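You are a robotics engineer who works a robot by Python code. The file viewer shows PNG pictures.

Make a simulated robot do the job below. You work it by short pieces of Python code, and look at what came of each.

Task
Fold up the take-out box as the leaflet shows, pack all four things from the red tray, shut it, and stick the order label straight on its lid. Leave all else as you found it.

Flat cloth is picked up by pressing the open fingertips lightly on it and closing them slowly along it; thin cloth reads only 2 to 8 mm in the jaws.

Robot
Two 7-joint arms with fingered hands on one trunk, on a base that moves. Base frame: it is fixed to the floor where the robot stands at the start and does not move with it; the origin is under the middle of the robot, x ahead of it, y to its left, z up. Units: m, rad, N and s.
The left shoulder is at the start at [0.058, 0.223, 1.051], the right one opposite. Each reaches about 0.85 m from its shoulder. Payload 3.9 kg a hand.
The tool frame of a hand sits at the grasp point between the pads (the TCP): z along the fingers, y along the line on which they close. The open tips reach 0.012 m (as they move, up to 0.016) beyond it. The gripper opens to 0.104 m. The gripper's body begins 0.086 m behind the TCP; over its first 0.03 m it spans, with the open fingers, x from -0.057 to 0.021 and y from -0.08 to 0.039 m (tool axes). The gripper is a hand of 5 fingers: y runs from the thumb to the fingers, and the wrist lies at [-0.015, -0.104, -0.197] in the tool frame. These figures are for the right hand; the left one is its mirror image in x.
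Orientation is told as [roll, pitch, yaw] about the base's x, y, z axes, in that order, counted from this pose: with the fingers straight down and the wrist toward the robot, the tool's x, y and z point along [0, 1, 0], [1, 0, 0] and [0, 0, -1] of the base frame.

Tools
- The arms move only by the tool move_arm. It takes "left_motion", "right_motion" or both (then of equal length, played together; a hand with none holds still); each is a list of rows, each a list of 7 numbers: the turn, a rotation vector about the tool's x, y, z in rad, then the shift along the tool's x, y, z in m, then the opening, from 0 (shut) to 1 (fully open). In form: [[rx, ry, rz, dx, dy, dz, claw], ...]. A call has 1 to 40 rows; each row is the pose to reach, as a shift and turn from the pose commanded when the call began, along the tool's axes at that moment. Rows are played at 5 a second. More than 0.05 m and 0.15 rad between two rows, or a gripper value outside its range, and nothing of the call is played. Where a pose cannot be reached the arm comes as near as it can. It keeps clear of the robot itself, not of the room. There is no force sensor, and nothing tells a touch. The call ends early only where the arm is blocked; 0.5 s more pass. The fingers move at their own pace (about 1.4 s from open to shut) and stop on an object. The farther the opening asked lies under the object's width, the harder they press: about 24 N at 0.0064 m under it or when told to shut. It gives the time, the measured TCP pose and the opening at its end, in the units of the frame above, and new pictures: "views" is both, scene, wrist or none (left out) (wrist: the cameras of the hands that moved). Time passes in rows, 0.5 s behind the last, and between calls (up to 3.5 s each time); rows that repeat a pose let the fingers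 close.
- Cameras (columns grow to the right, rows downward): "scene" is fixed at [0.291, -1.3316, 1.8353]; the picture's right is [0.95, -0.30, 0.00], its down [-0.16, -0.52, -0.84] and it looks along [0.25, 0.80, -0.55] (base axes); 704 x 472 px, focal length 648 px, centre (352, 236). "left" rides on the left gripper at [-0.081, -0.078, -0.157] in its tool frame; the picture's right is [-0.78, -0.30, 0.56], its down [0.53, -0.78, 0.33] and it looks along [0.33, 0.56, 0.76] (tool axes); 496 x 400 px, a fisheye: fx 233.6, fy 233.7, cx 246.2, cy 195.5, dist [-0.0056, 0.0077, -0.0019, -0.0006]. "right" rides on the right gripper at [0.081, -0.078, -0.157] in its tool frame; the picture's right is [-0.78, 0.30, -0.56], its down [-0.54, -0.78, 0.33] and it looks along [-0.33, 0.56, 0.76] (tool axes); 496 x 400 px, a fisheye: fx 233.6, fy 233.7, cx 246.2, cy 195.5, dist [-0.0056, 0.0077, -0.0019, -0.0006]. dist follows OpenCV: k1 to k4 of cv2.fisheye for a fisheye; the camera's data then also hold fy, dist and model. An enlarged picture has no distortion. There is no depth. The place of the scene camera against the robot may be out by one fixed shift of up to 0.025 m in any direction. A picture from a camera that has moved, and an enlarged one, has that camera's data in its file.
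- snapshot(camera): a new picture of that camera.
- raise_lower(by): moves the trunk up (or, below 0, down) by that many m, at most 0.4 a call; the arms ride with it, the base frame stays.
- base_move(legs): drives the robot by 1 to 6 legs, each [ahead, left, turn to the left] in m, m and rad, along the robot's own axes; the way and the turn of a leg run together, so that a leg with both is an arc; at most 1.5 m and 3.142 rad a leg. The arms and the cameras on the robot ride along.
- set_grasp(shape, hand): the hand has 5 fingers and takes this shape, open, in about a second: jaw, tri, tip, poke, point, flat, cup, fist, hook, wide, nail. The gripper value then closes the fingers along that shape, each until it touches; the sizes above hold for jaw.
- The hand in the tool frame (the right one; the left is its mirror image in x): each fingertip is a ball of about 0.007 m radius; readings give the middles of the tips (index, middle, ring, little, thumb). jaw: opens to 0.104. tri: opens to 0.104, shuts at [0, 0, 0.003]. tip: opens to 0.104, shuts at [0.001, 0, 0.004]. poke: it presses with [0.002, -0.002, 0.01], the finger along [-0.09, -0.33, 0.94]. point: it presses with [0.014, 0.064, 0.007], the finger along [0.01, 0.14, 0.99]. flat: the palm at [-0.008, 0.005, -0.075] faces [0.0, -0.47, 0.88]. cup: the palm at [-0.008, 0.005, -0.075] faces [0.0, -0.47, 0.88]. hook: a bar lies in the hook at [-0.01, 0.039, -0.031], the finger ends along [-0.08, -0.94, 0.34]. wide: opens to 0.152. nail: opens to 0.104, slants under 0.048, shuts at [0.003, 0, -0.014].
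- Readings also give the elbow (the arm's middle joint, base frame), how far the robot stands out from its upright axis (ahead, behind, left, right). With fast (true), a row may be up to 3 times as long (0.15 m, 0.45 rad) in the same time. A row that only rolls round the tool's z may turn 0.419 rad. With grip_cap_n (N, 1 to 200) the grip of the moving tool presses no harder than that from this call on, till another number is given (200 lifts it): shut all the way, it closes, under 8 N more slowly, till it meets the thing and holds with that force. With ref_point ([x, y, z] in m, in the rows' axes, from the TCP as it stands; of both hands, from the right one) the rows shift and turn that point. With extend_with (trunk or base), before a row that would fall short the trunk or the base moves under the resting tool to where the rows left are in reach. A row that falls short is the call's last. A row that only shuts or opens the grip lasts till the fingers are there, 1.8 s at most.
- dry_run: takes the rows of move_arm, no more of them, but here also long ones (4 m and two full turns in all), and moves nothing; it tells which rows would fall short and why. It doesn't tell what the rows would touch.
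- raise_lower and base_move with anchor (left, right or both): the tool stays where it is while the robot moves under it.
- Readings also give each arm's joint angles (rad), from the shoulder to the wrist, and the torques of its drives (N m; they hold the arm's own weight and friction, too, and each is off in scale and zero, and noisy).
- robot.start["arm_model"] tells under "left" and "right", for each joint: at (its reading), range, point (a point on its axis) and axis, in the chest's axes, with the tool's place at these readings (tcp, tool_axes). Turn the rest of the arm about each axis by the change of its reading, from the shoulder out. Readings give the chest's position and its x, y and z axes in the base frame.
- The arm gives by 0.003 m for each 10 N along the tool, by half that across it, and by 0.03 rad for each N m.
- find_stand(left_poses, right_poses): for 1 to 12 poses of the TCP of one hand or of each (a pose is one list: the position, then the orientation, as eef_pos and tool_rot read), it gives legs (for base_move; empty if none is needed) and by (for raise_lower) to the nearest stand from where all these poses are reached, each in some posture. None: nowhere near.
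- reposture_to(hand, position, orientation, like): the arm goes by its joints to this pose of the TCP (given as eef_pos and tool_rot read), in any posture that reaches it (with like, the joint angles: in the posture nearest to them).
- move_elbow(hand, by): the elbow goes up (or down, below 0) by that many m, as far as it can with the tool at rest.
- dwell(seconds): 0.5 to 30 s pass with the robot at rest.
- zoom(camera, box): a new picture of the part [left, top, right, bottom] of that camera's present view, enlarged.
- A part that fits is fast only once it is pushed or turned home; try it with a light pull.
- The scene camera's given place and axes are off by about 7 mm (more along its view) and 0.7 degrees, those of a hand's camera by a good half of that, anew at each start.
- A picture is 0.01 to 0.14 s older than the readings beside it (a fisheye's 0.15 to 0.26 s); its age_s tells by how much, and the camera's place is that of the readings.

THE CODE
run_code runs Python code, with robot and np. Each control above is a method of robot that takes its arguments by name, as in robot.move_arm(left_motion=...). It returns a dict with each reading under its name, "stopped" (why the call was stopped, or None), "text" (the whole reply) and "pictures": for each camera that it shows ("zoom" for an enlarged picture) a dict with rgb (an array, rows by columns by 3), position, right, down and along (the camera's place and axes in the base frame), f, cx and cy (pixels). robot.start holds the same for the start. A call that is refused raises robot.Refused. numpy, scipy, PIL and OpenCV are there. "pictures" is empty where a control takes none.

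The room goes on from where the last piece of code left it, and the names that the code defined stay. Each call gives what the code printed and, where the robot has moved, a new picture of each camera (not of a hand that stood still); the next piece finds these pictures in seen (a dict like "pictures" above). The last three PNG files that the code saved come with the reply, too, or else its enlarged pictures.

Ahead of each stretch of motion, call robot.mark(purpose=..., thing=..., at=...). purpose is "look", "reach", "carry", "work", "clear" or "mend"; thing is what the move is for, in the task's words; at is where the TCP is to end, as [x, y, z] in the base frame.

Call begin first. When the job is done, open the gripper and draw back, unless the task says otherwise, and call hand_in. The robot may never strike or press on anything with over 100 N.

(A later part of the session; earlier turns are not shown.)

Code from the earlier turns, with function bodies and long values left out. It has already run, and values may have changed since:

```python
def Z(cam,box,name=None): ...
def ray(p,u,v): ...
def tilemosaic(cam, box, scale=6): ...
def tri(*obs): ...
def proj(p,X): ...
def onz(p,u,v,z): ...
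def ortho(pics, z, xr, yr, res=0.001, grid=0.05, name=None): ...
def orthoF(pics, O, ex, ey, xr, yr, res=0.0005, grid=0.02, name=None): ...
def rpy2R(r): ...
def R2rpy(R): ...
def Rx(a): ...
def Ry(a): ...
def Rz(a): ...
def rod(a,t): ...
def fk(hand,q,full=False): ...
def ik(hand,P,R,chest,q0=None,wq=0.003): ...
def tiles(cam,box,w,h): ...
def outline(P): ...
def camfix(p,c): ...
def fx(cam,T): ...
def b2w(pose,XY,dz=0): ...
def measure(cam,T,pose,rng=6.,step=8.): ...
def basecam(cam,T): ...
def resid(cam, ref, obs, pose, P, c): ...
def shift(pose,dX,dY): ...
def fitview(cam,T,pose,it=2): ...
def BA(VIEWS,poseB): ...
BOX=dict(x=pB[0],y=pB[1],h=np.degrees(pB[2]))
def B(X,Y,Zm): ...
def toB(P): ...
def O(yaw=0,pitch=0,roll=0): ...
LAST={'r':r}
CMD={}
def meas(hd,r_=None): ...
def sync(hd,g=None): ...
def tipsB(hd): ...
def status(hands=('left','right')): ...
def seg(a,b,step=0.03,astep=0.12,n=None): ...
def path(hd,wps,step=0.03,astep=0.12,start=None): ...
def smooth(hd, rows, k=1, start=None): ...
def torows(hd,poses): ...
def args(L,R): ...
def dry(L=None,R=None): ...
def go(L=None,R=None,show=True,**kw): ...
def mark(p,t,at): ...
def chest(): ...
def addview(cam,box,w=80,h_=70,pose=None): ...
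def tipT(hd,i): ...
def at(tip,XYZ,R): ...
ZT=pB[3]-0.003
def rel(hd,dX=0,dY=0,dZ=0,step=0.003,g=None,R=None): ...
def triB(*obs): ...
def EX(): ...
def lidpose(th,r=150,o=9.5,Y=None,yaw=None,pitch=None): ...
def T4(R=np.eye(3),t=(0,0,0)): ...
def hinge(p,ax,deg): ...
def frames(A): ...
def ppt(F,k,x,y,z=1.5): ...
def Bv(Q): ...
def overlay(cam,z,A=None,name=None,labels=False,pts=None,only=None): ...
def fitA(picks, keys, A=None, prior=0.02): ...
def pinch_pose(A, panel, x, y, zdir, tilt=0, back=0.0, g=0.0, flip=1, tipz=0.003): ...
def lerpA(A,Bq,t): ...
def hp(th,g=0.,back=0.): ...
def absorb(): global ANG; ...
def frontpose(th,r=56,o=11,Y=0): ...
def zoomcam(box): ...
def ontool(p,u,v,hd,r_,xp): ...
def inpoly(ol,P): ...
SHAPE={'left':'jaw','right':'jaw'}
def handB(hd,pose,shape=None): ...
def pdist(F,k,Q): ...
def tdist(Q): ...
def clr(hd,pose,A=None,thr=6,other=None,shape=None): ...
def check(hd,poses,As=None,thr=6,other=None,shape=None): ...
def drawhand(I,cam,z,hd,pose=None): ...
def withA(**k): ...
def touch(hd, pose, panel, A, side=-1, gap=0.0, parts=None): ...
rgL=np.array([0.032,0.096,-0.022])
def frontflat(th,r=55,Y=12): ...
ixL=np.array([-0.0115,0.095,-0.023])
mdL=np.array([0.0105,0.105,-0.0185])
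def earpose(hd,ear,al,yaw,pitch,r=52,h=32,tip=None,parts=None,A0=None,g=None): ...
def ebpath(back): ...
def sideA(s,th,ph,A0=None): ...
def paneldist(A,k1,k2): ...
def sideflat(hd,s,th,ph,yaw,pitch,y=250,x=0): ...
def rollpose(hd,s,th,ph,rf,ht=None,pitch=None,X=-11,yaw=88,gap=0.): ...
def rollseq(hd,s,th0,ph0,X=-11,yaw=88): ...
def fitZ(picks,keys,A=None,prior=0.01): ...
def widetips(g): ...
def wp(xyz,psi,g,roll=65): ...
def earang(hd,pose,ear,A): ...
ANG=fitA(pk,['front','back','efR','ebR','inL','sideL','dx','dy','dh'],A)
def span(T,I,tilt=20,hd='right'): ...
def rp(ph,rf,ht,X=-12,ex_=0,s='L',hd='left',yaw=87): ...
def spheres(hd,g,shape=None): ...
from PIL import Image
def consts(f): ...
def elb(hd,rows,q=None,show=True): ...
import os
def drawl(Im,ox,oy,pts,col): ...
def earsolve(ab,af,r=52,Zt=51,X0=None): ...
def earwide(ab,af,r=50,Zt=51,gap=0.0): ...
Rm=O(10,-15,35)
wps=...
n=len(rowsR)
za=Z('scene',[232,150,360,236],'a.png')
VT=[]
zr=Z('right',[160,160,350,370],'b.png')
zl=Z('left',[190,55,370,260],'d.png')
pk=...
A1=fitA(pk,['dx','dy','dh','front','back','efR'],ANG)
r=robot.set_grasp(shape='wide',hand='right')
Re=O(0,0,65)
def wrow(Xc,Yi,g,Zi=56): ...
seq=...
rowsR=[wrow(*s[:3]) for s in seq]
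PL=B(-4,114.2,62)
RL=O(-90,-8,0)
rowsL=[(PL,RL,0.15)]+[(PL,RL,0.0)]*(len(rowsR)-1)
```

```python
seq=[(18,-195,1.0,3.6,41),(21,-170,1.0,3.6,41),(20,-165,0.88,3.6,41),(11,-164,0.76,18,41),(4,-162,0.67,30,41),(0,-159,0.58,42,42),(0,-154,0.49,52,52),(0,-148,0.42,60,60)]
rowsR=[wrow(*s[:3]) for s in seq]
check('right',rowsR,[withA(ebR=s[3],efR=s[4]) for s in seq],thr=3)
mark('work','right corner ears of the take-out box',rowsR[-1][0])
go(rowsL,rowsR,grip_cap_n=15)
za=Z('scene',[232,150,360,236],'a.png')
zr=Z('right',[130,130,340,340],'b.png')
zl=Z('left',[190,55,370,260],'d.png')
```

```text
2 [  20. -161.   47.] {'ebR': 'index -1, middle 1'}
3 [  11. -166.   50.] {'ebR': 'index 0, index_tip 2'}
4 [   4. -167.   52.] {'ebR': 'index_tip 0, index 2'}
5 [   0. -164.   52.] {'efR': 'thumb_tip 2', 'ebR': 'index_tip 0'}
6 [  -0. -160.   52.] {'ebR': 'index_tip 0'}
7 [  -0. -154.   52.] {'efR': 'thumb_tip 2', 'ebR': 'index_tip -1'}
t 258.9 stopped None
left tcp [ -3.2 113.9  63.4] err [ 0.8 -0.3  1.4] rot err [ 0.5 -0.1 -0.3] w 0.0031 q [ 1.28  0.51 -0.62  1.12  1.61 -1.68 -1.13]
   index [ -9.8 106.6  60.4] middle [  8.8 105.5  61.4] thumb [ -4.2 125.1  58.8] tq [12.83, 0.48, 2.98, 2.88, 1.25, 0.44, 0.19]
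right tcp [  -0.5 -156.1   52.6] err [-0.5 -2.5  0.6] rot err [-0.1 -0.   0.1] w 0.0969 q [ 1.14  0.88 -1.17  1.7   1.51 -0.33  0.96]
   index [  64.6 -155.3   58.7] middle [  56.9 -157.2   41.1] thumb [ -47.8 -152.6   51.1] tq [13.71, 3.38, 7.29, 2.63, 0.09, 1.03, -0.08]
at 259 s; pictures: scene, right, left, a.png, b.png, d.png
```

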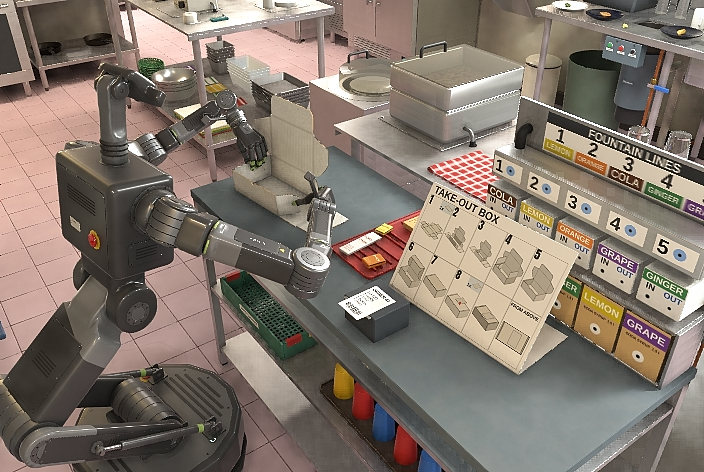

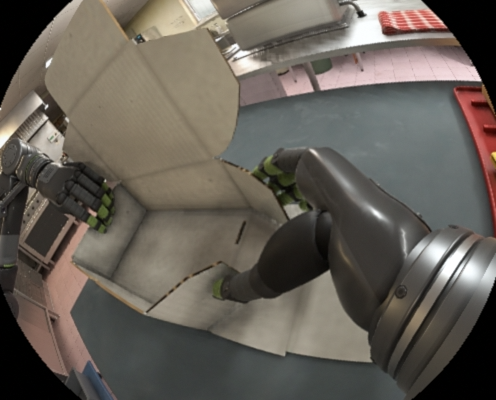

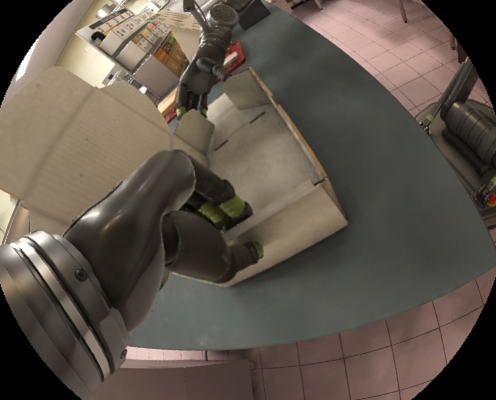

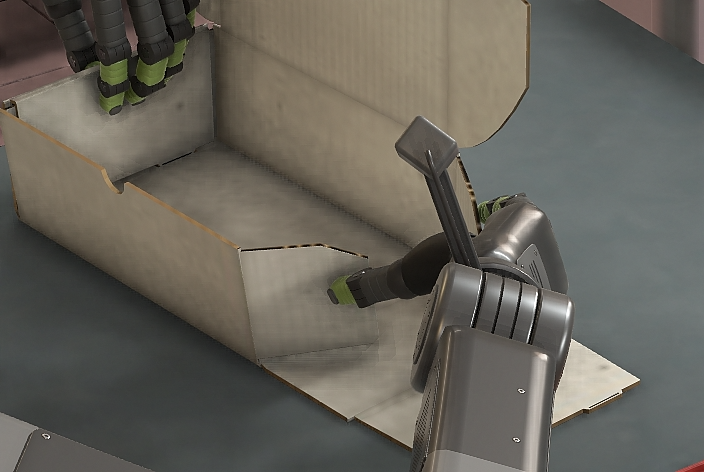

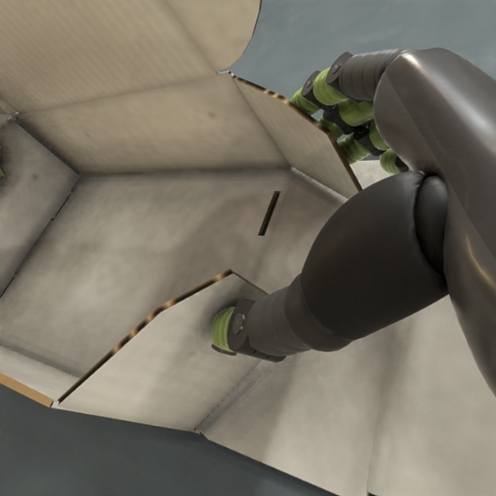

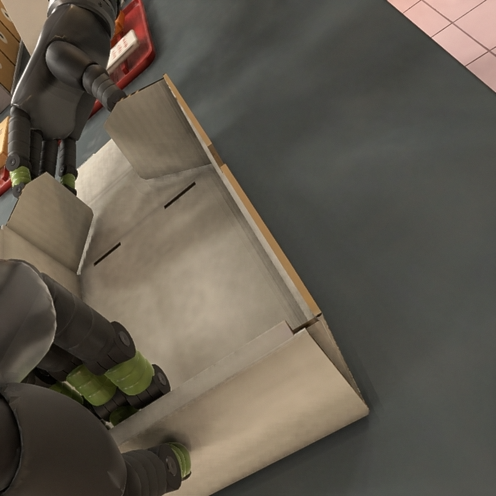

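```python
s=robot.snapshot(camera='right'); print(s.keys()); print(s['text'][:1500])
za=Z('scene',[232,150,360,236],'a.png')
zr=Z('right',[130,130,340,340],'b.png')
```

```text
dict_keys(['stopped', 'text', 'taken', 'pictures'])
taken
at 259 s; pictures: a.png, b.png
```

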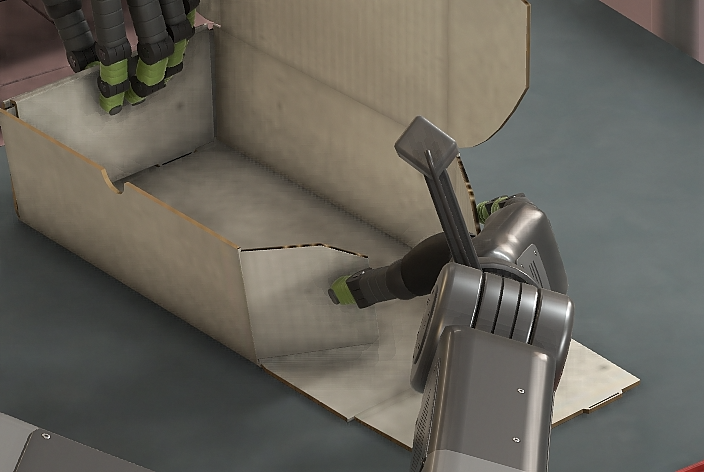

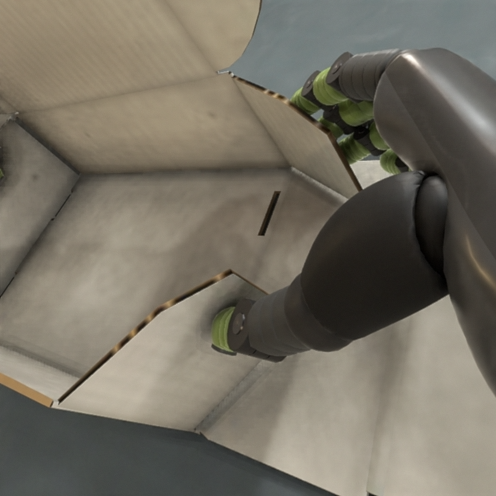

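```python
P,R,_=CMD['right']
go(None,[(P,R,0.3)])
print(LAST['r']['right_fingertips'])
zr=Z('right',[130,130,340,340],'b.png')
```

```text
t 260.1 stopped None
right tcp [  -1.1 -155.8   52.9] err [-1.1 -2.2  0.9] rot err [ 0.  -0.1  0. ] w 0.0913 q [ 1.14  0.88 -1.17  1.7   1.51 -0.33  0.96]
   index [  58.  -153.    58.2] middle [  52.1 -156.6   41.7] thumb [ -44.2 -152.6   51.5] tq [13.48, 3.79, 7.7, 2.55, 0.08, 1.03, -0.09]
[[0.0059, 0.0591, 0.0003], [-0.0106, 0.0532, 0.004], [-0.0268, 0.0523, 0.0003], [-0.0427, 0.0512, -0.0165], [0.0002, -0.0431, 0.0035]]
at 260 s; pictures: scene, right, b.png
```

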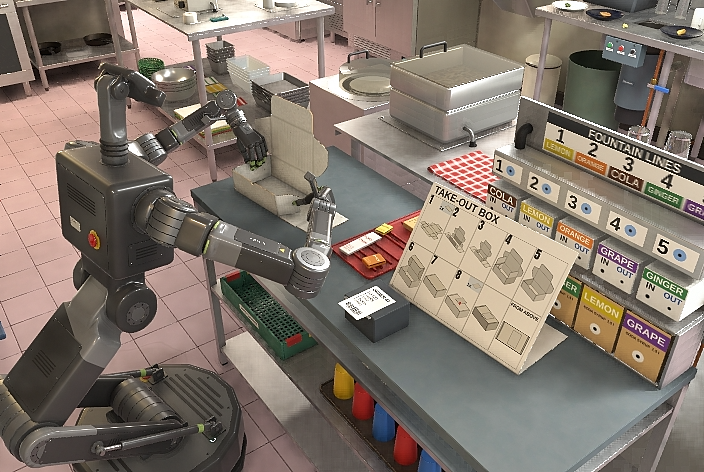

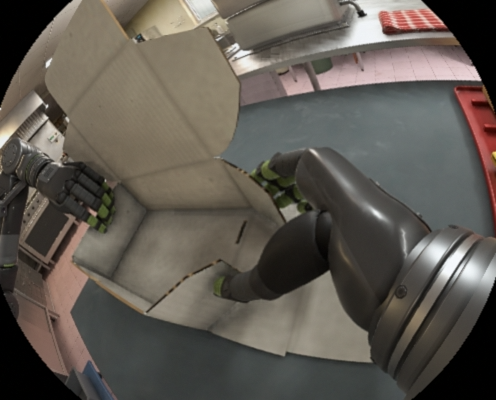

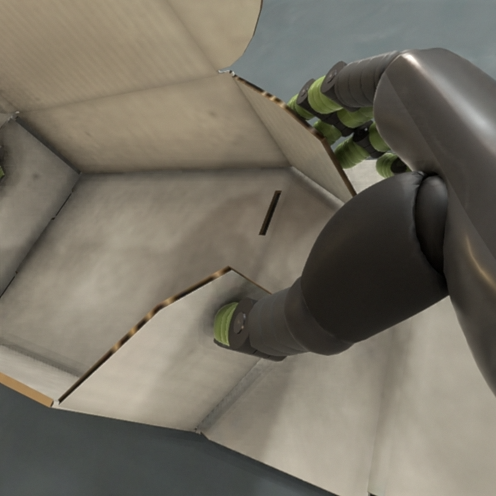

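```python
pk=[('scene',za,240,249,'front',-152.3,-115),('scene',za,260,363,'floor',-74.3,-117),('scene',za,19,219,'front',-74.3,115),('scene',za,214,25,'back',152.7,115),('scene',za,350,419,'sideR',-75.4,-196.5),
('scene',za,640,381,'inR',68.4,-279.4),('scene',za,1,110,'front',-152.3,115),('right',zr,230,72,'back',152.7,-115),('right',zr,55,405,'front',-152.3,-115)]
A1=fitA(pk,['dx','dy','dh','front','back'],ANG); ANG.update(A1); absorb()
Re=O(0,0,65)
print(tipsB('right').round(0), toB(CMD['right'][0]))
P0=toB(CMD['right'][0])
rowsR=path('right',[(B(-3,-145,52),Re,0.3,0.004),(B(-2,-127,52),Re,0.3,0.004)])
rowsR=[(p[0],p[1],0.3) for p in rowsR]; print(len(rowsR))
go(None,rowsR)
print(LAST['r']['right_fingertips'])
zr=Z('right',[130,130,340,340],'b.png')
zl=Z('left',[170,55,310,195],'d.png')
```

```text
{'dx': np.float64(-3.5), 'dy': np.float64(0.7), 'dh': np.float64(-1.1), 'front': np.float64(85.2), 'back': np.float64(86.7)} res [0.3 1.5 2.  0.4 1.1 0.9 1.1 0.9 2.8]
[[  64. -152.   58.]
 [  59. -156.   42.]
 [  58. -166.   29.]
 [  57. -188.   21.]
 [ -38. -154.   51.]] [   6.42451369 -154.16980922   51.99320373]
9
t 262.4 stopped None
right tcp [  -4.3 -129.2   52.7] err [-2.3 -2.2  0.7] rot err [ 0.1  0.1 -0. ] w 0.0473 q [ 1.11  0.83 -1.15  1.76  1.17 -0.35  1.28]
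   index [  35.4 -122.    55.7] middle [  26.1 -130.5   41.7] thumb [ -21.4 -128.3   52.3] tq [13.93, 2.14, 6.94, 3.14, 0.02, 1.2, -0.04]
[[0.0058, 0.0397, 0.0052], [-0.0105, 0.0304, 0.0034], [-0.027, 0.0398, -0.0002], [-0.0418, 0.0365, -0.0122], [0.0, -0.0171, 0.0009]]
at 262 s; pictures: scene, right, b.png, d.png
```

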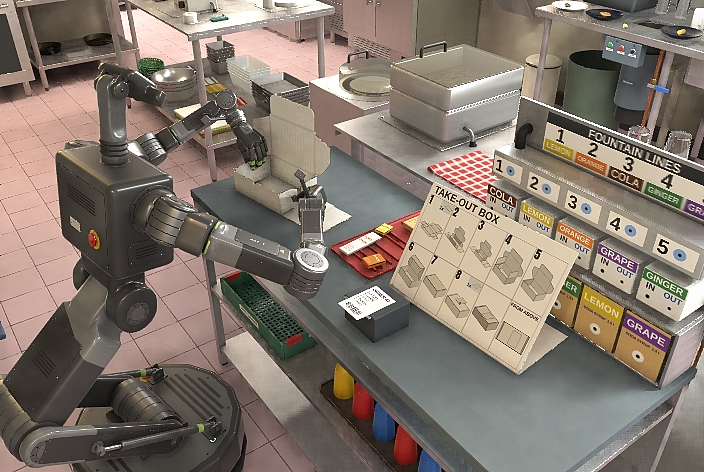

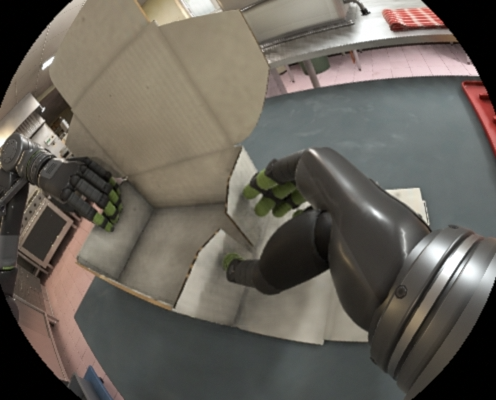

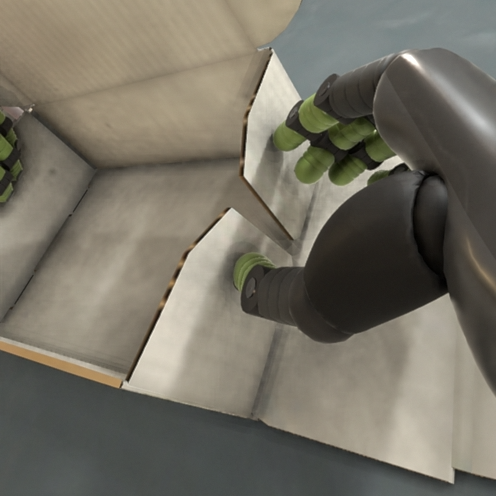

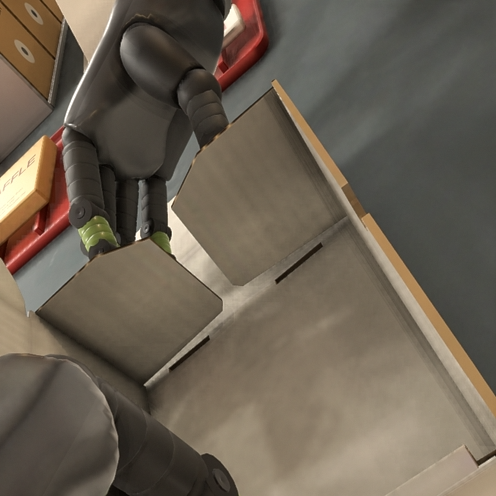

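```python
P0=toB(CMD['right'][0])
rowsR=path('right',[(B(P0[0]-9,P0[1]+15,52),Re,0.3,0.009),(B(P0[0]-12,P0[1]+32,52),Re,0.3,0.007)])
go(None,rowsR)
zr=Z('right',[130,130,340,340],'b.png')
zl=Z('left',[170,55,310,195],'d.png')
print(LAST['r']['right_fingertips'])
```

```text
t 264.0 stopped None
right tcp [-15.7 -96.6  53. ] err [-1.7 -1.6  1. ] rot err [ 0.1 -0.  -0. ] w 0.0456 q [ 1.04  0.75 -1.08  1.8   0.96 -0.43  1.44]
   index [ 19.7 -90.2  56.5] middle [ 12.6 -97.1  40.2] thumb [-41.2 -93.5  51. ] tq [12.45, 2.12, 6.64, 3.93, -0.18, 1.29, -0.01]
[[0.0059, 0.0354, 0.0043], [-0.0118, 0.0283, 0.005], [-0.027, 0.0371, -0.001], [-0.0423, 0.0332, -0.0121], [-0.0004, -0.0255, 0.0036]]
at 264 s; pictures: scene, right, b.png, d.png
```

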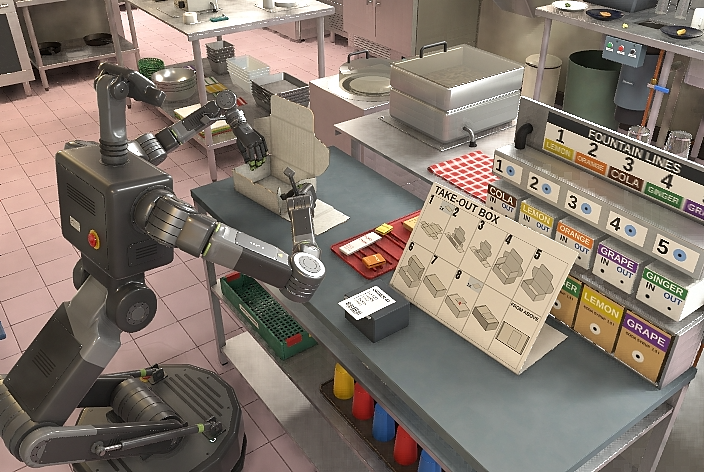

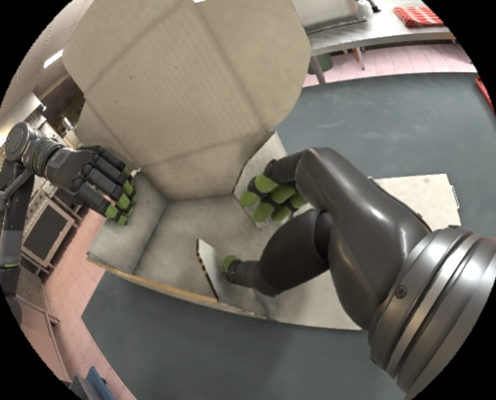

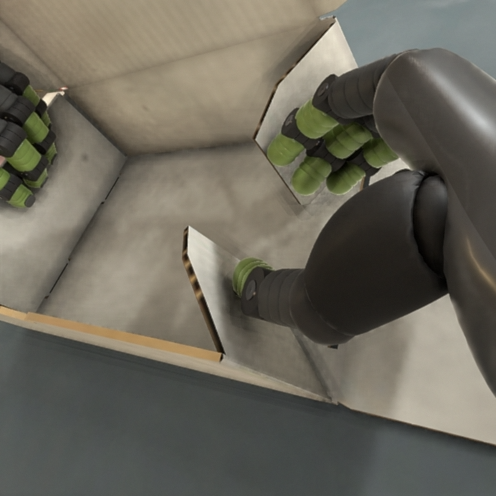

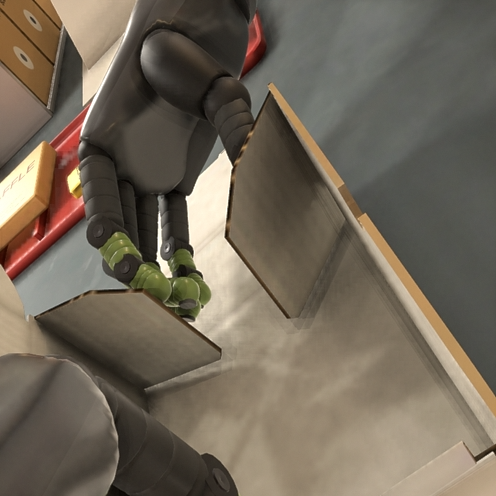

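```python
pk=[('left',zl,269,83,'front',-152.3,-115),('left',zl,227,237,'efR',-134,-185.1),('left',zl,290,317,'efR',-79,-185.1),('left',zl,35,317,'back',152.7,-115),('left',zl,143,290,'ebR',134,-185.1),('left',zl,221,355,'ebR',79,-185.1),
('right',zr,221,356,'front',-152.3,-115),('right',zr,186,227,'efR',-134,-185.1),('right',zr,335,17,'back',152.7,-115),('right',zr,255,140,'ebR',134,-185.1),('right',zr,64,91,'back',152.7,115),('right',zr,334,403,'floor',-74.3,-117)]
A1=fitA(pk,['dx','dy','dh','front','back','efR','ebR'],withA(efR=124,ebR=120))
zl2=Z('left',[80,0,240,120],'a.png')
zs2=Z('scene',[330,160,490,330],'b.png')
```

```text
{'dx': np.float64(1.9), 'dy': np.float64(0.2), 'dh': np.float64(1.4), 'front': np.float64(84.6), 'back': np.float64(87.1), 'efR': np.float64(136.1), 'ebR': np.float64(119.9)} res [1.2 1.  1.8 2.6 1.4 2.6 0.2 1.5 1.2 1.3 1.1 1.6]
at 264 s; pictures: a.png, b.png
```

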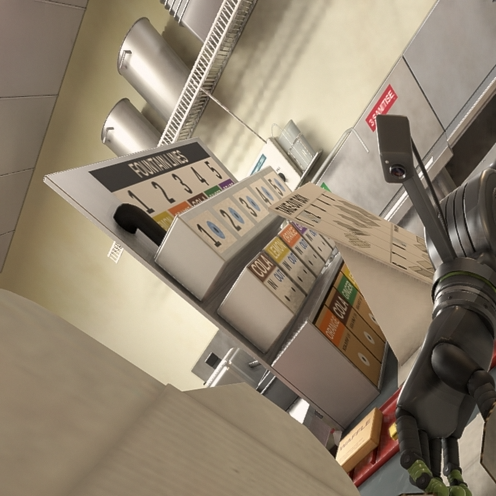

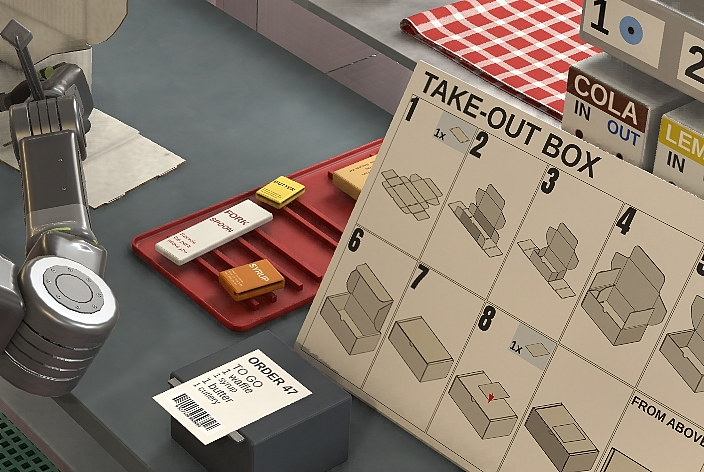

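```python
ANG.update(A1); absorb(); print(BOX)
print('leaflet top-left',triB(('scene',zs2,421,60),('left',zl2,272,207)))
p=fx('scene',zs2)
OBS={}
for n,(u,v),z in [('leaf_bl',(293,350),0),('tray_fl',(131,245),14),('tray_fr',(240,328),14),('tray_far',(380,142),14),('lab1',(152,398),80),('lab2',(208,445),80),('lab3',(255,350),80),('lab4',(312,388),80),('fork1',(156,249),25),('fork2',(249,199),25),('fork3',(273,216),25),('fork4',(179,266),25)]:
    W=onz(p,u,v,ZT+z/1000); OBS[n]=W; print(n,W.round(3),toB(W).round(0))
print(mdL,ixL,rgL)
```

```text
{'x': np.float64(0.607307781519411), 'y': np.float64(0.5223479338069859), 'h': np.float64(27.98703981817269)}
leaflet top-left (array([  39.4, -611.9,  264.6]), array([2.7, 2.7]))
leaf_bl [ 0.797 -0.047  0.79 ] [ -99. -591.    0.]
tray_fl [0.692 0.151 0.804] [-100. -368.   14.]
tray_fr [ 0.754 -0.016  0.804] [-123. -544.   14.]
tray_far [1.011 0.264 0.804] [ 236. -417.   14.]
lab1 [ 0.623 -0.17   0.87 ] [-311. -619.   80.]
lab2 [ 0.65  -0.243  0.87 ] [-321. -696.   80.]
lab3 [ 0.728 -0.134  0.87 ] [-201. -636.   80.]
lab4 [ 0.757 -0.198  0.87 ] [-206. -707.   80.]
fork1 [0.71  0.121 0.815] [ -98. -403.   25.]
fork2 [0.829 0.181 0.815] [  35. -406.   25.]
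fork3 [0.842 0.143 0.815] [  29. -446.   25.]
fork4 [0.723 0.085 0.815] [-103. -440.   25.]
[ 0.0105  0.105  -0.0185] [-0.0115  0.095  -0.023 ] [ 0.032  0.096 -0.022]
at 264 s; pictures: none, as the robot has not moved
```

```python
Re=O(0,0,65)
P0=toB(CMD['right'][0])
rowsR=path('right',[(B(P0[0]+6,P0[1]-25,52),Re,0.3,0.013),(B(-5,-160,58),Re,0.3,0.022)])
mark('clear','right corner ears of the take-out box',rowsR[-1][0])
go(None,rowsR)
zr=Z('right',[130,130,340,340],'b.png')
zl=Z('left',[170,55,310,195],'d.png')
```

```text
t 266.4 stopped None
right tcp [  -6.  -161.9   56.7] err [-1.  -1.9 -1.3] rot err [ 0.   0.2 -0.3] w 0.0457 q [ 1.18  0.92 -1.23  1.74  1.52 -0.3   0.99]
   index [  23.9 -155.5   60.7] middle [  23.8 -163.2   45.3] thumb [ -36.2 -158.9   55.4] tq [13.39, 3.71, 7.67, 1.44, -0.19, 1.1, 0.03]
at 266 s; pictures: scene, right, b.png, d.png
```

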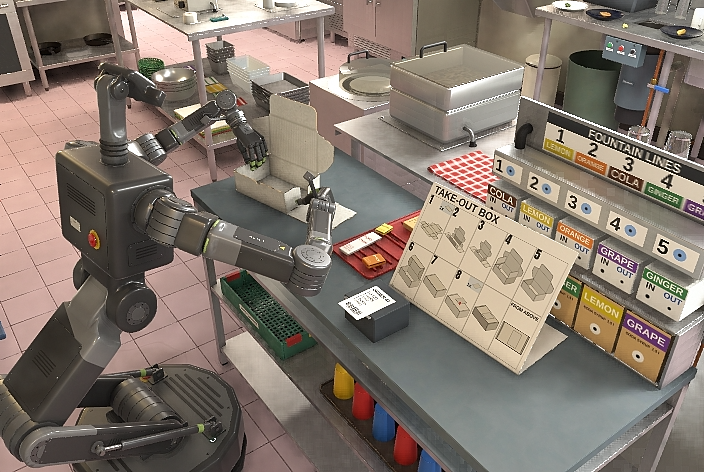

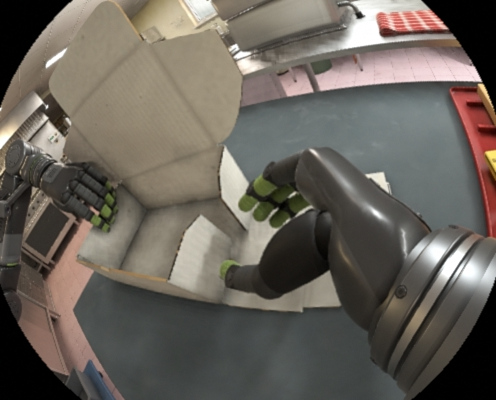

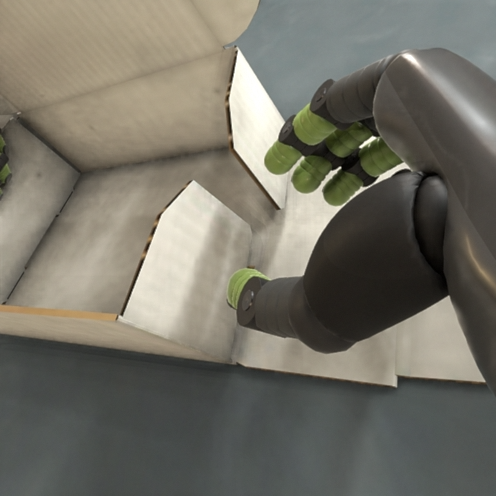

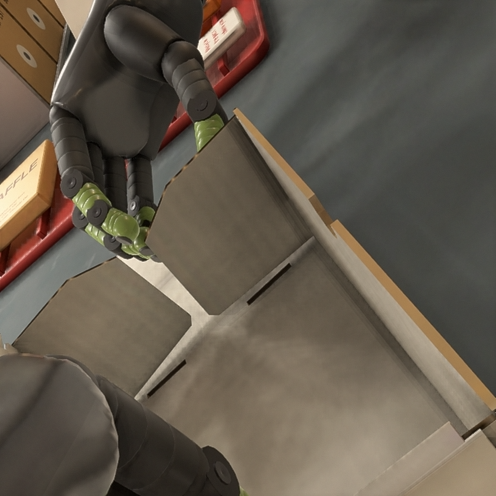

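```python
za=Z('scene',[232,150,360,236],'a.png')
pk=[('left',zl,233,110,'front',-152.3,-115),('left',zl,146,244,'efR',-134,-185.1),('left',zl,212,316,'efR',-79,-185.1),('left',zl,10,346,'back',152.7,-115),('left',zl,116,258,'ebR',134,-185.1),('left',zl,192,320,'ebR',79,-185.1),
('right',zr,120,317,'front',-152.3,-115),('right',zr,192,181,'efR',-134,-185.1),('right',zr,236,47,'back',152.7,-115),('right',zr,230,146,'ebR',134,-185.1),('right',zr,17,115,'back',152.7,115),('right',zr,235,363,'floor',-74.3,-117),('right',zr,397,386,'sideR',-75.4,-196.5),('left',zl,494,412,'front',-152.3,115)]
A1=fitA(pk,['dx','dy','dh','front','back','efR','ebR'],withA(efR=95,ebR=85,dh=5,dx=10))
overlay('scene',za,A1,'a.png'); overlay('right',zr,A1,'b.png'); overlay('left',zl,A1,'d.png')
```

```text
{'dx': np.float64(10.2), 'dy': np.float64(-2.3), 'dh': np.float64(4.9), 'front': np.float64(85.6), 'back': np.float64(86.3), 'efR': np.float64(93.3), 'ebR': np.float64(80.0)} res [0.4 0.5 0.8 1.6 1.3 2.6 2.9 1.6 2.2 0.2 1.6 1.6 2.3 2.7]
at 266 s; pictures: a.png, b.png, d.png
```

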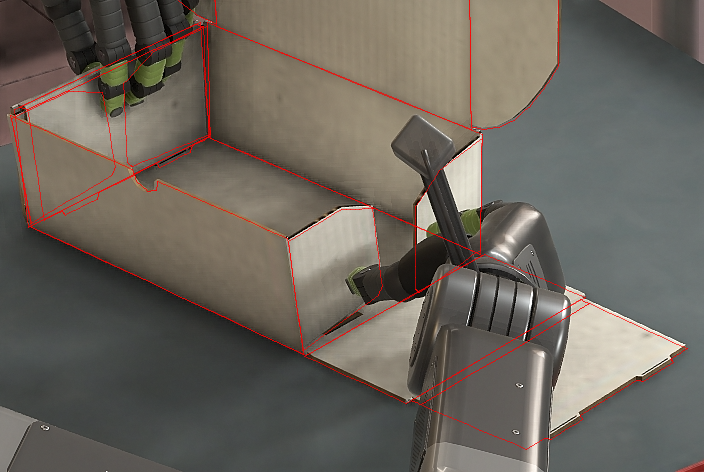

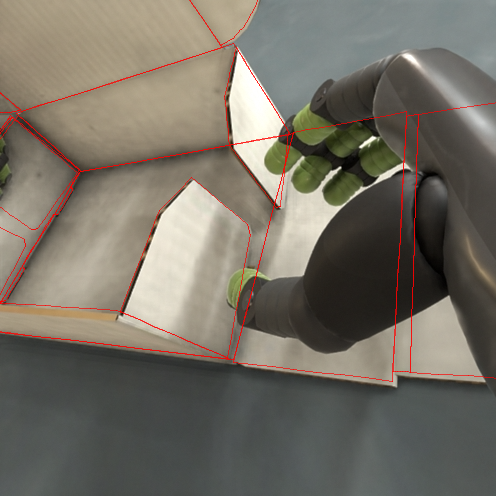

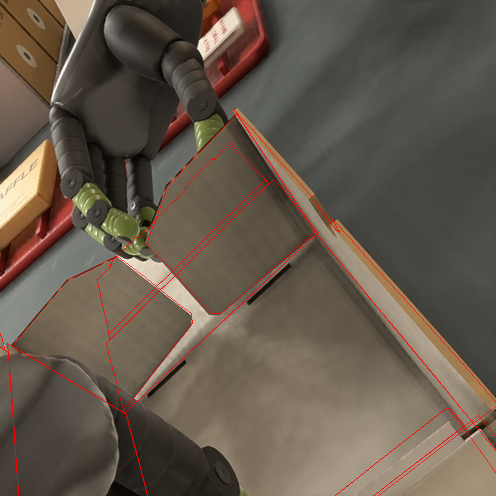

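```python
ANG.update(A1); absorb(); print(BOX); status()
Re=O(-8,0,65)
ti=np.array([0.006,0.007,0.0037])
def ebrow(a,r=48,g=0.0):
    A=withA(ebR=a); F=frames(A)
    c=ppt(F,'ebR',74.3+54,-115-r,-8.5)
    return (at(ti,c,Re),Re,g),A
als=[80,95,108,120,130]
rr=[ebrow(a) for a in als]
pre=(at(ti,(30,-146,58),Re),Re,0.0)
rowsR=[pre]+[x[0] for x in rr]
check('right',rowsR,[ANG]+[x[1] for x in rr],thr=8)
```

```text
{'x': np.float64(0.6174205625949349), 'y': np.float64(0.5250881788358694), 'h': np.float64(32.90723878151379)}
t 266.4 stopped None
left tcp [ -2.7 116.1  64.6] err [-0.7 -0.2  2.6] rot err [ 0.3 -0.2 -0.4] w 0.0035 q [ 1.27  0.52 -0.62  1.13  1.61 -1.68 -1.14]
   index [ -9.9 108.5  61.8] middle [  7.7 106.5  62.3] thumb [ -1.4 126.3  59.7] tq [13.37, 1.3, 3.16, 3.0, 1.24, 0.18, 0.06]
right tcp [ -29.8 -157.6   56.7] err [-1.1 -1.8 -1.3] rot err [ 0.   0.2 -0.3] w 0.0457 q [ 1.18  0.92 -1.23  1.74  1.52 -0.3   0.99]
   index [   0.5 -153.8   60.7] middle [  -0.3 -161.4   45.3] thumb [ -59.6 -152.    55.4] tq [13.39, 3.71, 7.67, 1.44, -0.19, 1.1, 0.03]
1 [  25. -138.   54.] {'ebR': 'thumb_tip -2, index_tip -0, middle_tip 7'}
2 [  21. -126.   55.] {'ebR': 'index_tip -0, thumb_tip 2, middle_tip 7'}
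3 [  21. -115.   55.] {'ebR': 'index_tip -0, thumb_tip 6, middle_tip 6'}
4 [  24. -105.   55.] {'ebR': 'index_tip -0, middle_tip 6'}
5 [ 27. -97.  54.] {'ebR': 'index_tip -0, middle_tip 5'}
at 266 s; pictures: none, as the robot has not moved
```

```python
mdR=mdL*np.array([-1,1,1]); ixR=ixL*np.array([-1,1,1]); rgR=rgL*np.array([-1,1,1])
rowsA=seg((CMD['right'][0],CMD['right'][1],0.0),pre,n=3)+[x[0] for x in rr]
rowsA=[(p[0],p[1],0.0) for p in rowsA]
Rf=O(68,-3,0)
Pf=at(mdR,(-8,-285,75),Rf)
back=[rr[3][0],rr[1][0],(at(ti,(24,-160,66),Re),Re,0.0)]
out=path('right',[(B(-5,-260,85),O(30,-5,35),0.0,0.04),(Pf,Rf,0.0,0.04)],astep=0.14,start=back[-1])
out=smooth('right',out,start=back[-1])
rowsB=back+out
check('right',out,withA(ebR=88),thr=12)
print(toB(Pf),len(rowsA),len(rowsB))
for n in OBS: print(n,toB(OBS[n]).round(0),end='; ')
elb('right',(rowsA+rowsB)[::3]+[rowsB[-1]]); t=dry(None,rowsA+rowsB)
```

```text
Traceback (most recent call last):
  File "code133", line 10, in <module>
    check('right',out,withA(ebR=88),thr=12)
    ~~~~~^^^^^^^^^^^^^^^^^^^^^^^^^^^^^^^^^^
  File "code62", line 53, in check
    c=clr(hd,p,As[i] if As else None,thr,o,shape)
               ~~^^^
KeyError: 0
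at 266 s; pictures: none, as the robot has not moved
```

```python
check('right',out,[withA(ebR=88)]*len(out),thr=12)
print(toB(Pf),len(rowsA),len(rowsB))
for n in OBS: print(n,toB(OBS[n]).round(0),end='; ')
print()
def armpts(hd,p,q=None):
    q=np.array(LAST['r'][hd+'_joint angles']) if q is None else q
    q,e,m=ik(hd,p[0],p[1],chest(),q); cp,cR=chest(); f=fk(hd,q,True)
    return q,toB(cp+cR@f[2][3]).round(0),toB(cp+cR@f[2][5]).round(0),round(float(e)*1000,1),round(float(m),2)
q=None
for p in (rowsA+rowsB)[::2]+[rowsB[-1]]:
    o=armpts('right',p,q); q=o[0]; print(o[1:],q.round(2))
t=dry(None,rowsA+rowsB)
```

```text
[ -56.65251753 -377.38980132   51.0300782 ] 8 16
leaf_bl [-160. -577.    0.]; tray_fl [-141. -355.   14.]; tray_fr [-180. -528.   14.]; tray_far [ 189. -433.   14.]; lab1 [-373. -587.   80.]; lab2 [-390. -662.   80.]; lab3 [-265. -613.   80.]; lab4 [-276. -683.   80.]; fork1 [-142. -390.   25.]; fork2 [  -9. -404.   25.]; fork3 [ -19. -443.   25.]; fork4 [-150. -427.   25.]; 
(array([-383., -501.,  148.]), array([-135., -327.,  126.]), 0.0, 0.85) [ 1.2   0.86 -1.23  1.66  1.53 -0.31  0.96]
(array([-362., -482.,  144.]), array([-107., -320.,  124.]), 0.0, 0.97) [ 1.22  0.78 -1.23  1.54  1.54 -0.32  0.95]
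(array([-354., -471.,  137.]), array([-108., -295.,  124.]), 0.1, 0.96) [ 1.21  0.73 -1.21  1.56  1.34 -0.33  1.13]
(array([-346., -458.,  128.]), array([-106., -273.,  124.]), 0.0, 0.96) [ 1.19  0.68 -1.19  1.55  1.21 -0.36  1.24]
(array([-346., -458.,  128.]), array([-106., -273.,  124.]), 0.0, 0.96) [ 1.19  0.68 -1.19  1.55  1.21 -0.36  1.24]
(array([-375., -487.,  131.]), array([-113., -334.,  132.]), 0.1, 0.95) [ 1.14  0.79 -1.09  1.57  1.53 -0.4   0.91]
(array([-370., -484.,  134.]), array([ -89., -375.,  162.]), 0.1, 1.06) [ 1.15  0.78 -0.94  1.44  1.81 -0.7   0.39]
(array([-356., -480.,  151.]), array([ -65., -407.,  195.]), 0.0, 0.97) [ 1.24  0.76 -0.92  1.3   1.89 -0.97  0.07]
(array([-341., -476.,  171.]), array([ -47., -428.,  225.]), 0.0, 0.81) [ 1.34  0.73 -0.93  1.17  1.9  -1.19 -0.18]
(array([-346., -483.,  178.]), array([ -50., -448.,  234.]), 0.0, 0.71) [ 1.35  0.76 -0.93  1.15  1.89 -1.3  -0.43]
(array([-357., -494.,  182.]), array([ -61., -466.,  239.]), 0.0, 0.65) [ 1.35  0.81 -0.92  1.18  1.87 -1.36 -0.67]
(array([-373., -507.,  184.]), array([ -76., -482.,  242.]), 0.0, 0.6) [ 1.34  0.88 -0.92  1.22  1.84 -1.4  -0.91]
(array([-382., -514.,  185.]), array([ -86., -489.,  243.]), 0.0, 0.59) [ 1.33  0.91 -0.92  1.25  1.82 -1.41 -1.02]
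every row is in reach
right fingertips at the last pose, as now bent (base frame): [[0.763, 0.203, 0.839], [0.78, 0.207, 0.839], [0.795, 0.209, 0.843], [0.81, 0.215, 0.855], [0.78, 0.146, 0.837]]
at 266 s; pictures: scene
```

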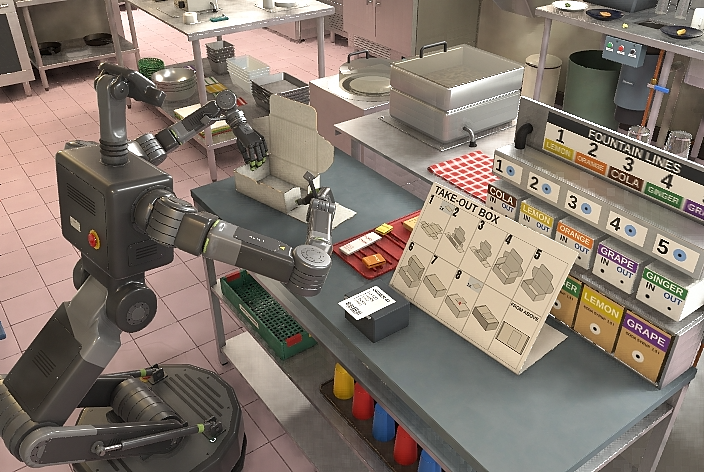

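```python
Pf=at(mdR,(-8,-280,88),Rf)
out=path('right',[(B(-5,-260,92),O(30,-5,35),0.0,0.045),(Pf,Rf,0.0,0.045)],astep=0.145,start=back[-1])
out=smooth('right',out,start=back[-1])
mark('work','back right corner ear of the take-out box',rowsA[-1][0])
go(None,rowsA+back[:2])
zl=Z('left',[170,55,310,195],'d.png')
mark('reach','right side flap of the take-out box',Pf)
go(None,back[2:]+out)
print(toB(LAST['r']['right_elbow']).round(0))
zl=Z('left',[170,55,310,195],'d.png')
za=Z('scene',[232,150,360,236],'a.png')
```

```text
t 268.9 stopped None
right tcp [  19.9 -129.5   54.1] err [-1.5 -3.9 -0.6] rot err [-0.1  0.4  0.2] w 0.0 q [ 1.25  0.75 -1.26  1.57  1.37 -0.3   1.14]
   index [  24.4 -124.3   57.9] middle [  21.5 -132.2   42.2] thumb [  16.3 -126.9   53.3] tq [15.87, 2.44, 7.76, 1.68, 0.0, 1.09, -0.05]
t 272.4 stopped None
right tcp [ -59.9 -375.8   62.8] err [-3.3 -3.4 -1.3] rot err [ 0.1  0.  -0.1] w 0.0 q [ 1.41  0.95 -1.03  1.29  1.9  -1.38 -1.01]
   index [ -65.2 -369.7   58.7] middle [ -48.2 -378.3   60.1] thumb [ -60.9 -379.4   60.8] tq [14.98, 3.3, 6.88, 0.71, 0.59, 0.38, 0.04]
[-389. -522.  206.]
at 272 s; pictures: scene, right, d.png, a.png
```

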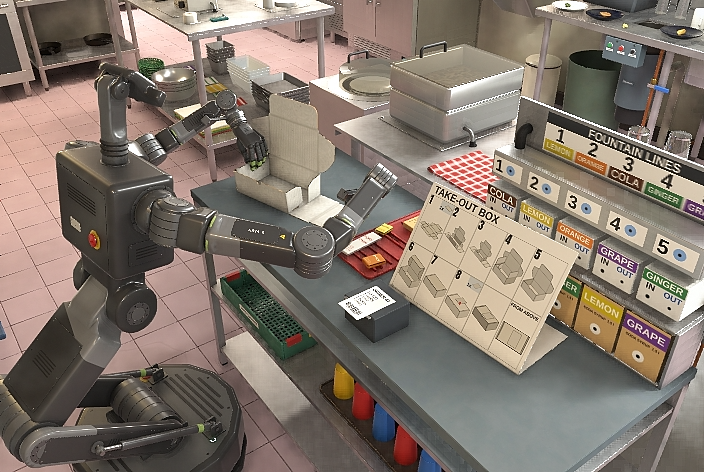

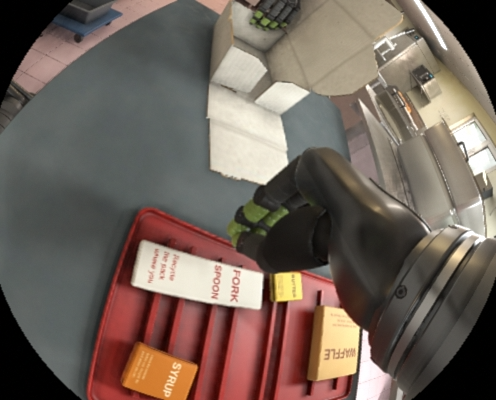

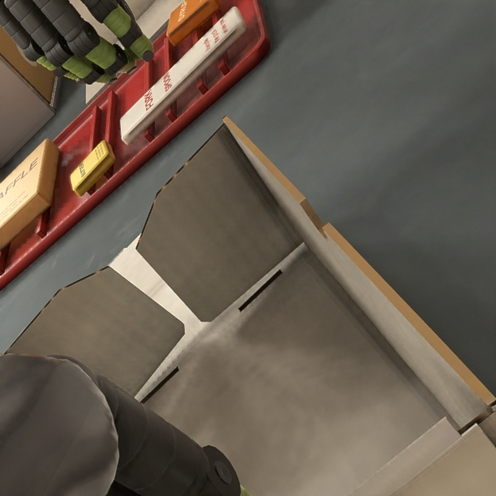

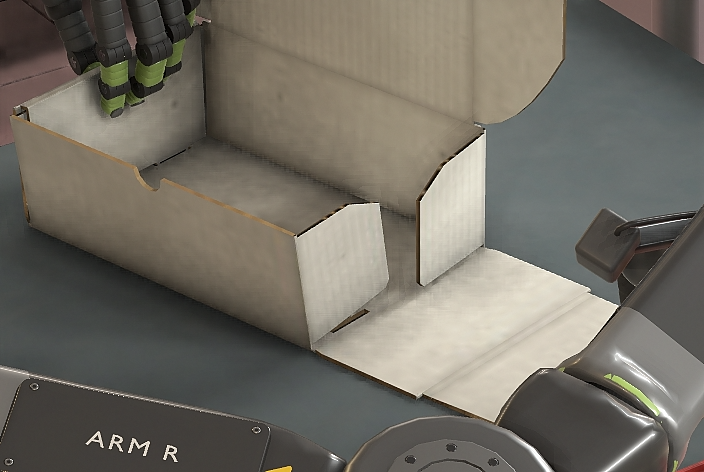

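```python
VT={}
VT['r_fork']=Z('right',[120,200,280,360],'t1.png')
VT['r_syr']=Z('right',[105,310,215,400],'t2.png')
VT['r_waf']=Z('right',[255,265,385,395],'t3.png')
VT['l_tray']=zl
zr=Z('right',[185,10,345,190],'b.png')
W=Image.new('RGB',(992,992))
for i,n in enumerate(['t1.png','t2.png','t3.png','b.png']): W.paste(Image.open(n),((i%2)*496,(i//2)*496)); os.remove(n)
W.save('e.png')
pk=[('left',zl,224,118,'front',-152.3,-115),('left',zl,137,251,'efR',-134,-185.1),('left',zl,205,322,'efR',-79,-185.1),('left',zl,108,267,'ebR',134,-185.1),('left',zl,185,327,'ebR',79,-185.1),('left',zl,492,407,'front',-152.3,115),
('scene',za,297,237,'front',-152.3,-115),('scene',za,313,350,'floor',-74.3,-117),('scene',za,483,128,'back',152.7,-115),('scene',za,28,226,'front',-74.3,115),('scene',za,206,23,'back',152.7,115),('scene',za,419,398,'sideR',-75.4,-196.5),('scene',za,591,290,'sideR',75.4,-196.5),('scene',za,379,204,'efR',-134,-185.1),('scene',za,418,200,'ebR',134,-185.1),('scene',za,11,115,'front',-152.3,115)]
A1=fitA(pk,['dx','dy','dh','front','back','efR','ebR'],ANG)
```

```text
{'dx': np.float64(3.8), 'dy': np.float64(1.9), 'dh': np.float64(1.4), 'front': np.float64(85.3), 'back': np.float64(85.9), 'efR': np.float64(91.9), 'ebR': np.float64(81.4)} res [0.7 0.6 1.  0.8 1.3 1.1 1.5 0.8 1.4 3.  1.9 1.2 0.8 0.7 0.8 0.6]
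at 272 s; pictures: e.png
```

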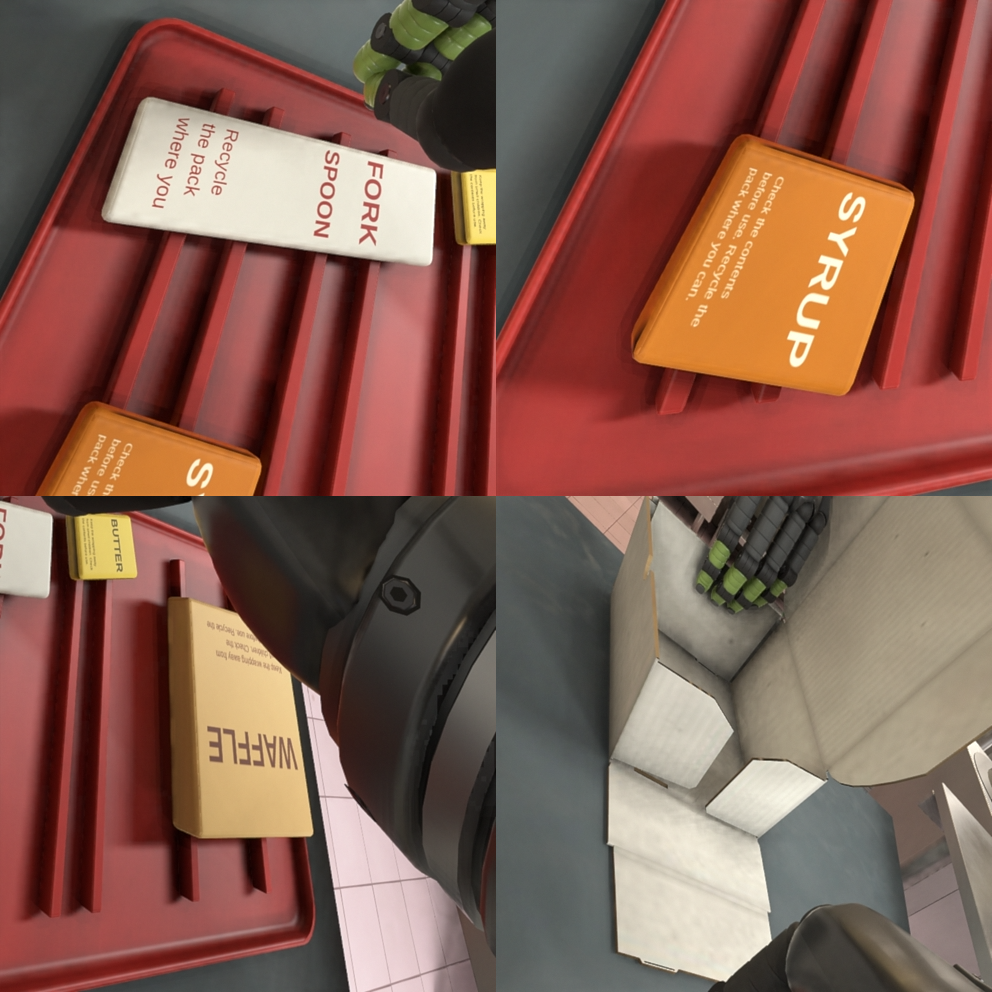

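```python
ANG.update(A1); absorb(); print(BOX)
mark('reach','right side flap of the take-out box',at(mdR,(-5,-303,12),Rf))
r=robot.set_grasp(shape='flat',hand='right'); LAST['r']=r; SHAPE['right']='flat'
CMD['right']=(CMD['right'][0],CMD['right'][1],1.0)
Rf=O(68,-5,0)
def tiltL(p,deg):
    H=Rz(BOX['h']); Rt=H@Rx(-deg)@H.T; piv=B(0,118.5,0)
    return (piv+Rt@(p[0]-piv),Rt@p[1],p[2])
L0=CMD['left']
rowsR=path('right',[(at(mdR,(-5,-303,45),Rf),Rf,1.0,0.025),(at(mdR,(-5,-303,13),Rf),Rf,1.0,0.012)])
n=len(rowsR)
rowsL=[tiltL(L0,6.5*(i+1)/n) for i in range(n)]
check('right',rowsR,thr=8)
print(n,armpts('right',rowsR[-1])[1:])
for k in OBS: print(k,toB(OBS[k]).round(0),end='; ')
t=dry(rowsL,rowsR)
```

```text
{'x': np.float64(0.619536515382621), 'y': np.float64(0.5287282304721073), 'h': np.float64(34.27224312318798)}
5 [ -53. -395.  -15.] {'table': 'middle_tip 5, ring_tip 7'}
6 (array([-387., -495.,  172.]), array([ -85., -513.,  173.]), 0.0, 0.67)
leaf_bl [-177. -575.    0.]; tray_fl [-153. -353.   14.]; tray_fr [-196. -526.   14.]; tray_far [ 175. -439.   14.]; lab1 [-391. -580.   80.]; lab2 [-409. -655.   80.]; lab3 [-283. -608.   80.]; lab4 [-296. -678.   80.]; fork1 [-155. -388.   25.]; fork2 [ -23. -405.   25.]; fork3 [ -33. -444.   25.]; fork4 [-164. -425.   25.]; every row is in reach
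left fingertips at the last pose, as now bent (base frame): [[0.547, 0.615, 0.853], [0.563, 0.624, 0.853], [0.576, 0.634, 0.856], [0.587, 0.644, 0.869], [0.545, 0.635, 0.849]]
right fingertips at the last pose, as now bent (base frame): [[0.766, 0.257, 0.806], [0.787, 0.271, 0.801], [0.81, 0.266, 0.803], [0.839, 0.247, 0.813], [0.745, 0.21, 0.826]]
at 273 s; pictures: scene, right
```

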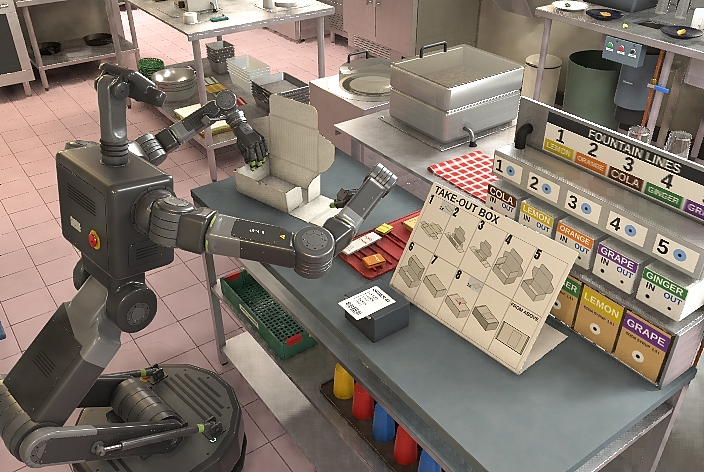

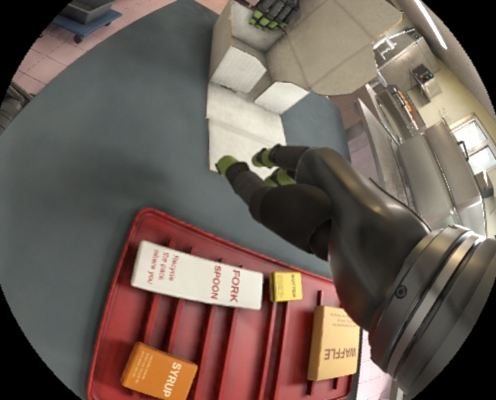

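```python
VT['r_but']=robot.zoom(camera='right',box=[250,250,325,325])['pictures']['zoom']
n_,Q,r_=handB('right',rowsR[-1]); m=Q[:,1]-r_<-368
print('lowest over tray',(Q[m,2]-r_[m]).min())
assert (Q[m,2]-r_[m]).min()>32
mark('work','take-out box: tip it to get under the right side flap',rowsL[-1][0])
go(rowsL,rowsR)
print(toB(LAST['r']['right_elbow']).round(0))
zr=Z('right',[130,10,350,230],'b.png')
za=Z('scene',[232,150,360,236],'a.png')
```

```text
lowest over tray 27.21714754153976
Traceback (most recent call last):
  File "code138", line 4, in <module>
    assert (Q[m,2]-r_[m]).min()>32
           ^^^^^^^^^^^^^^^^^^^^^^^
AssertionError
at 273 s; pictures: 805_zoom.png
```

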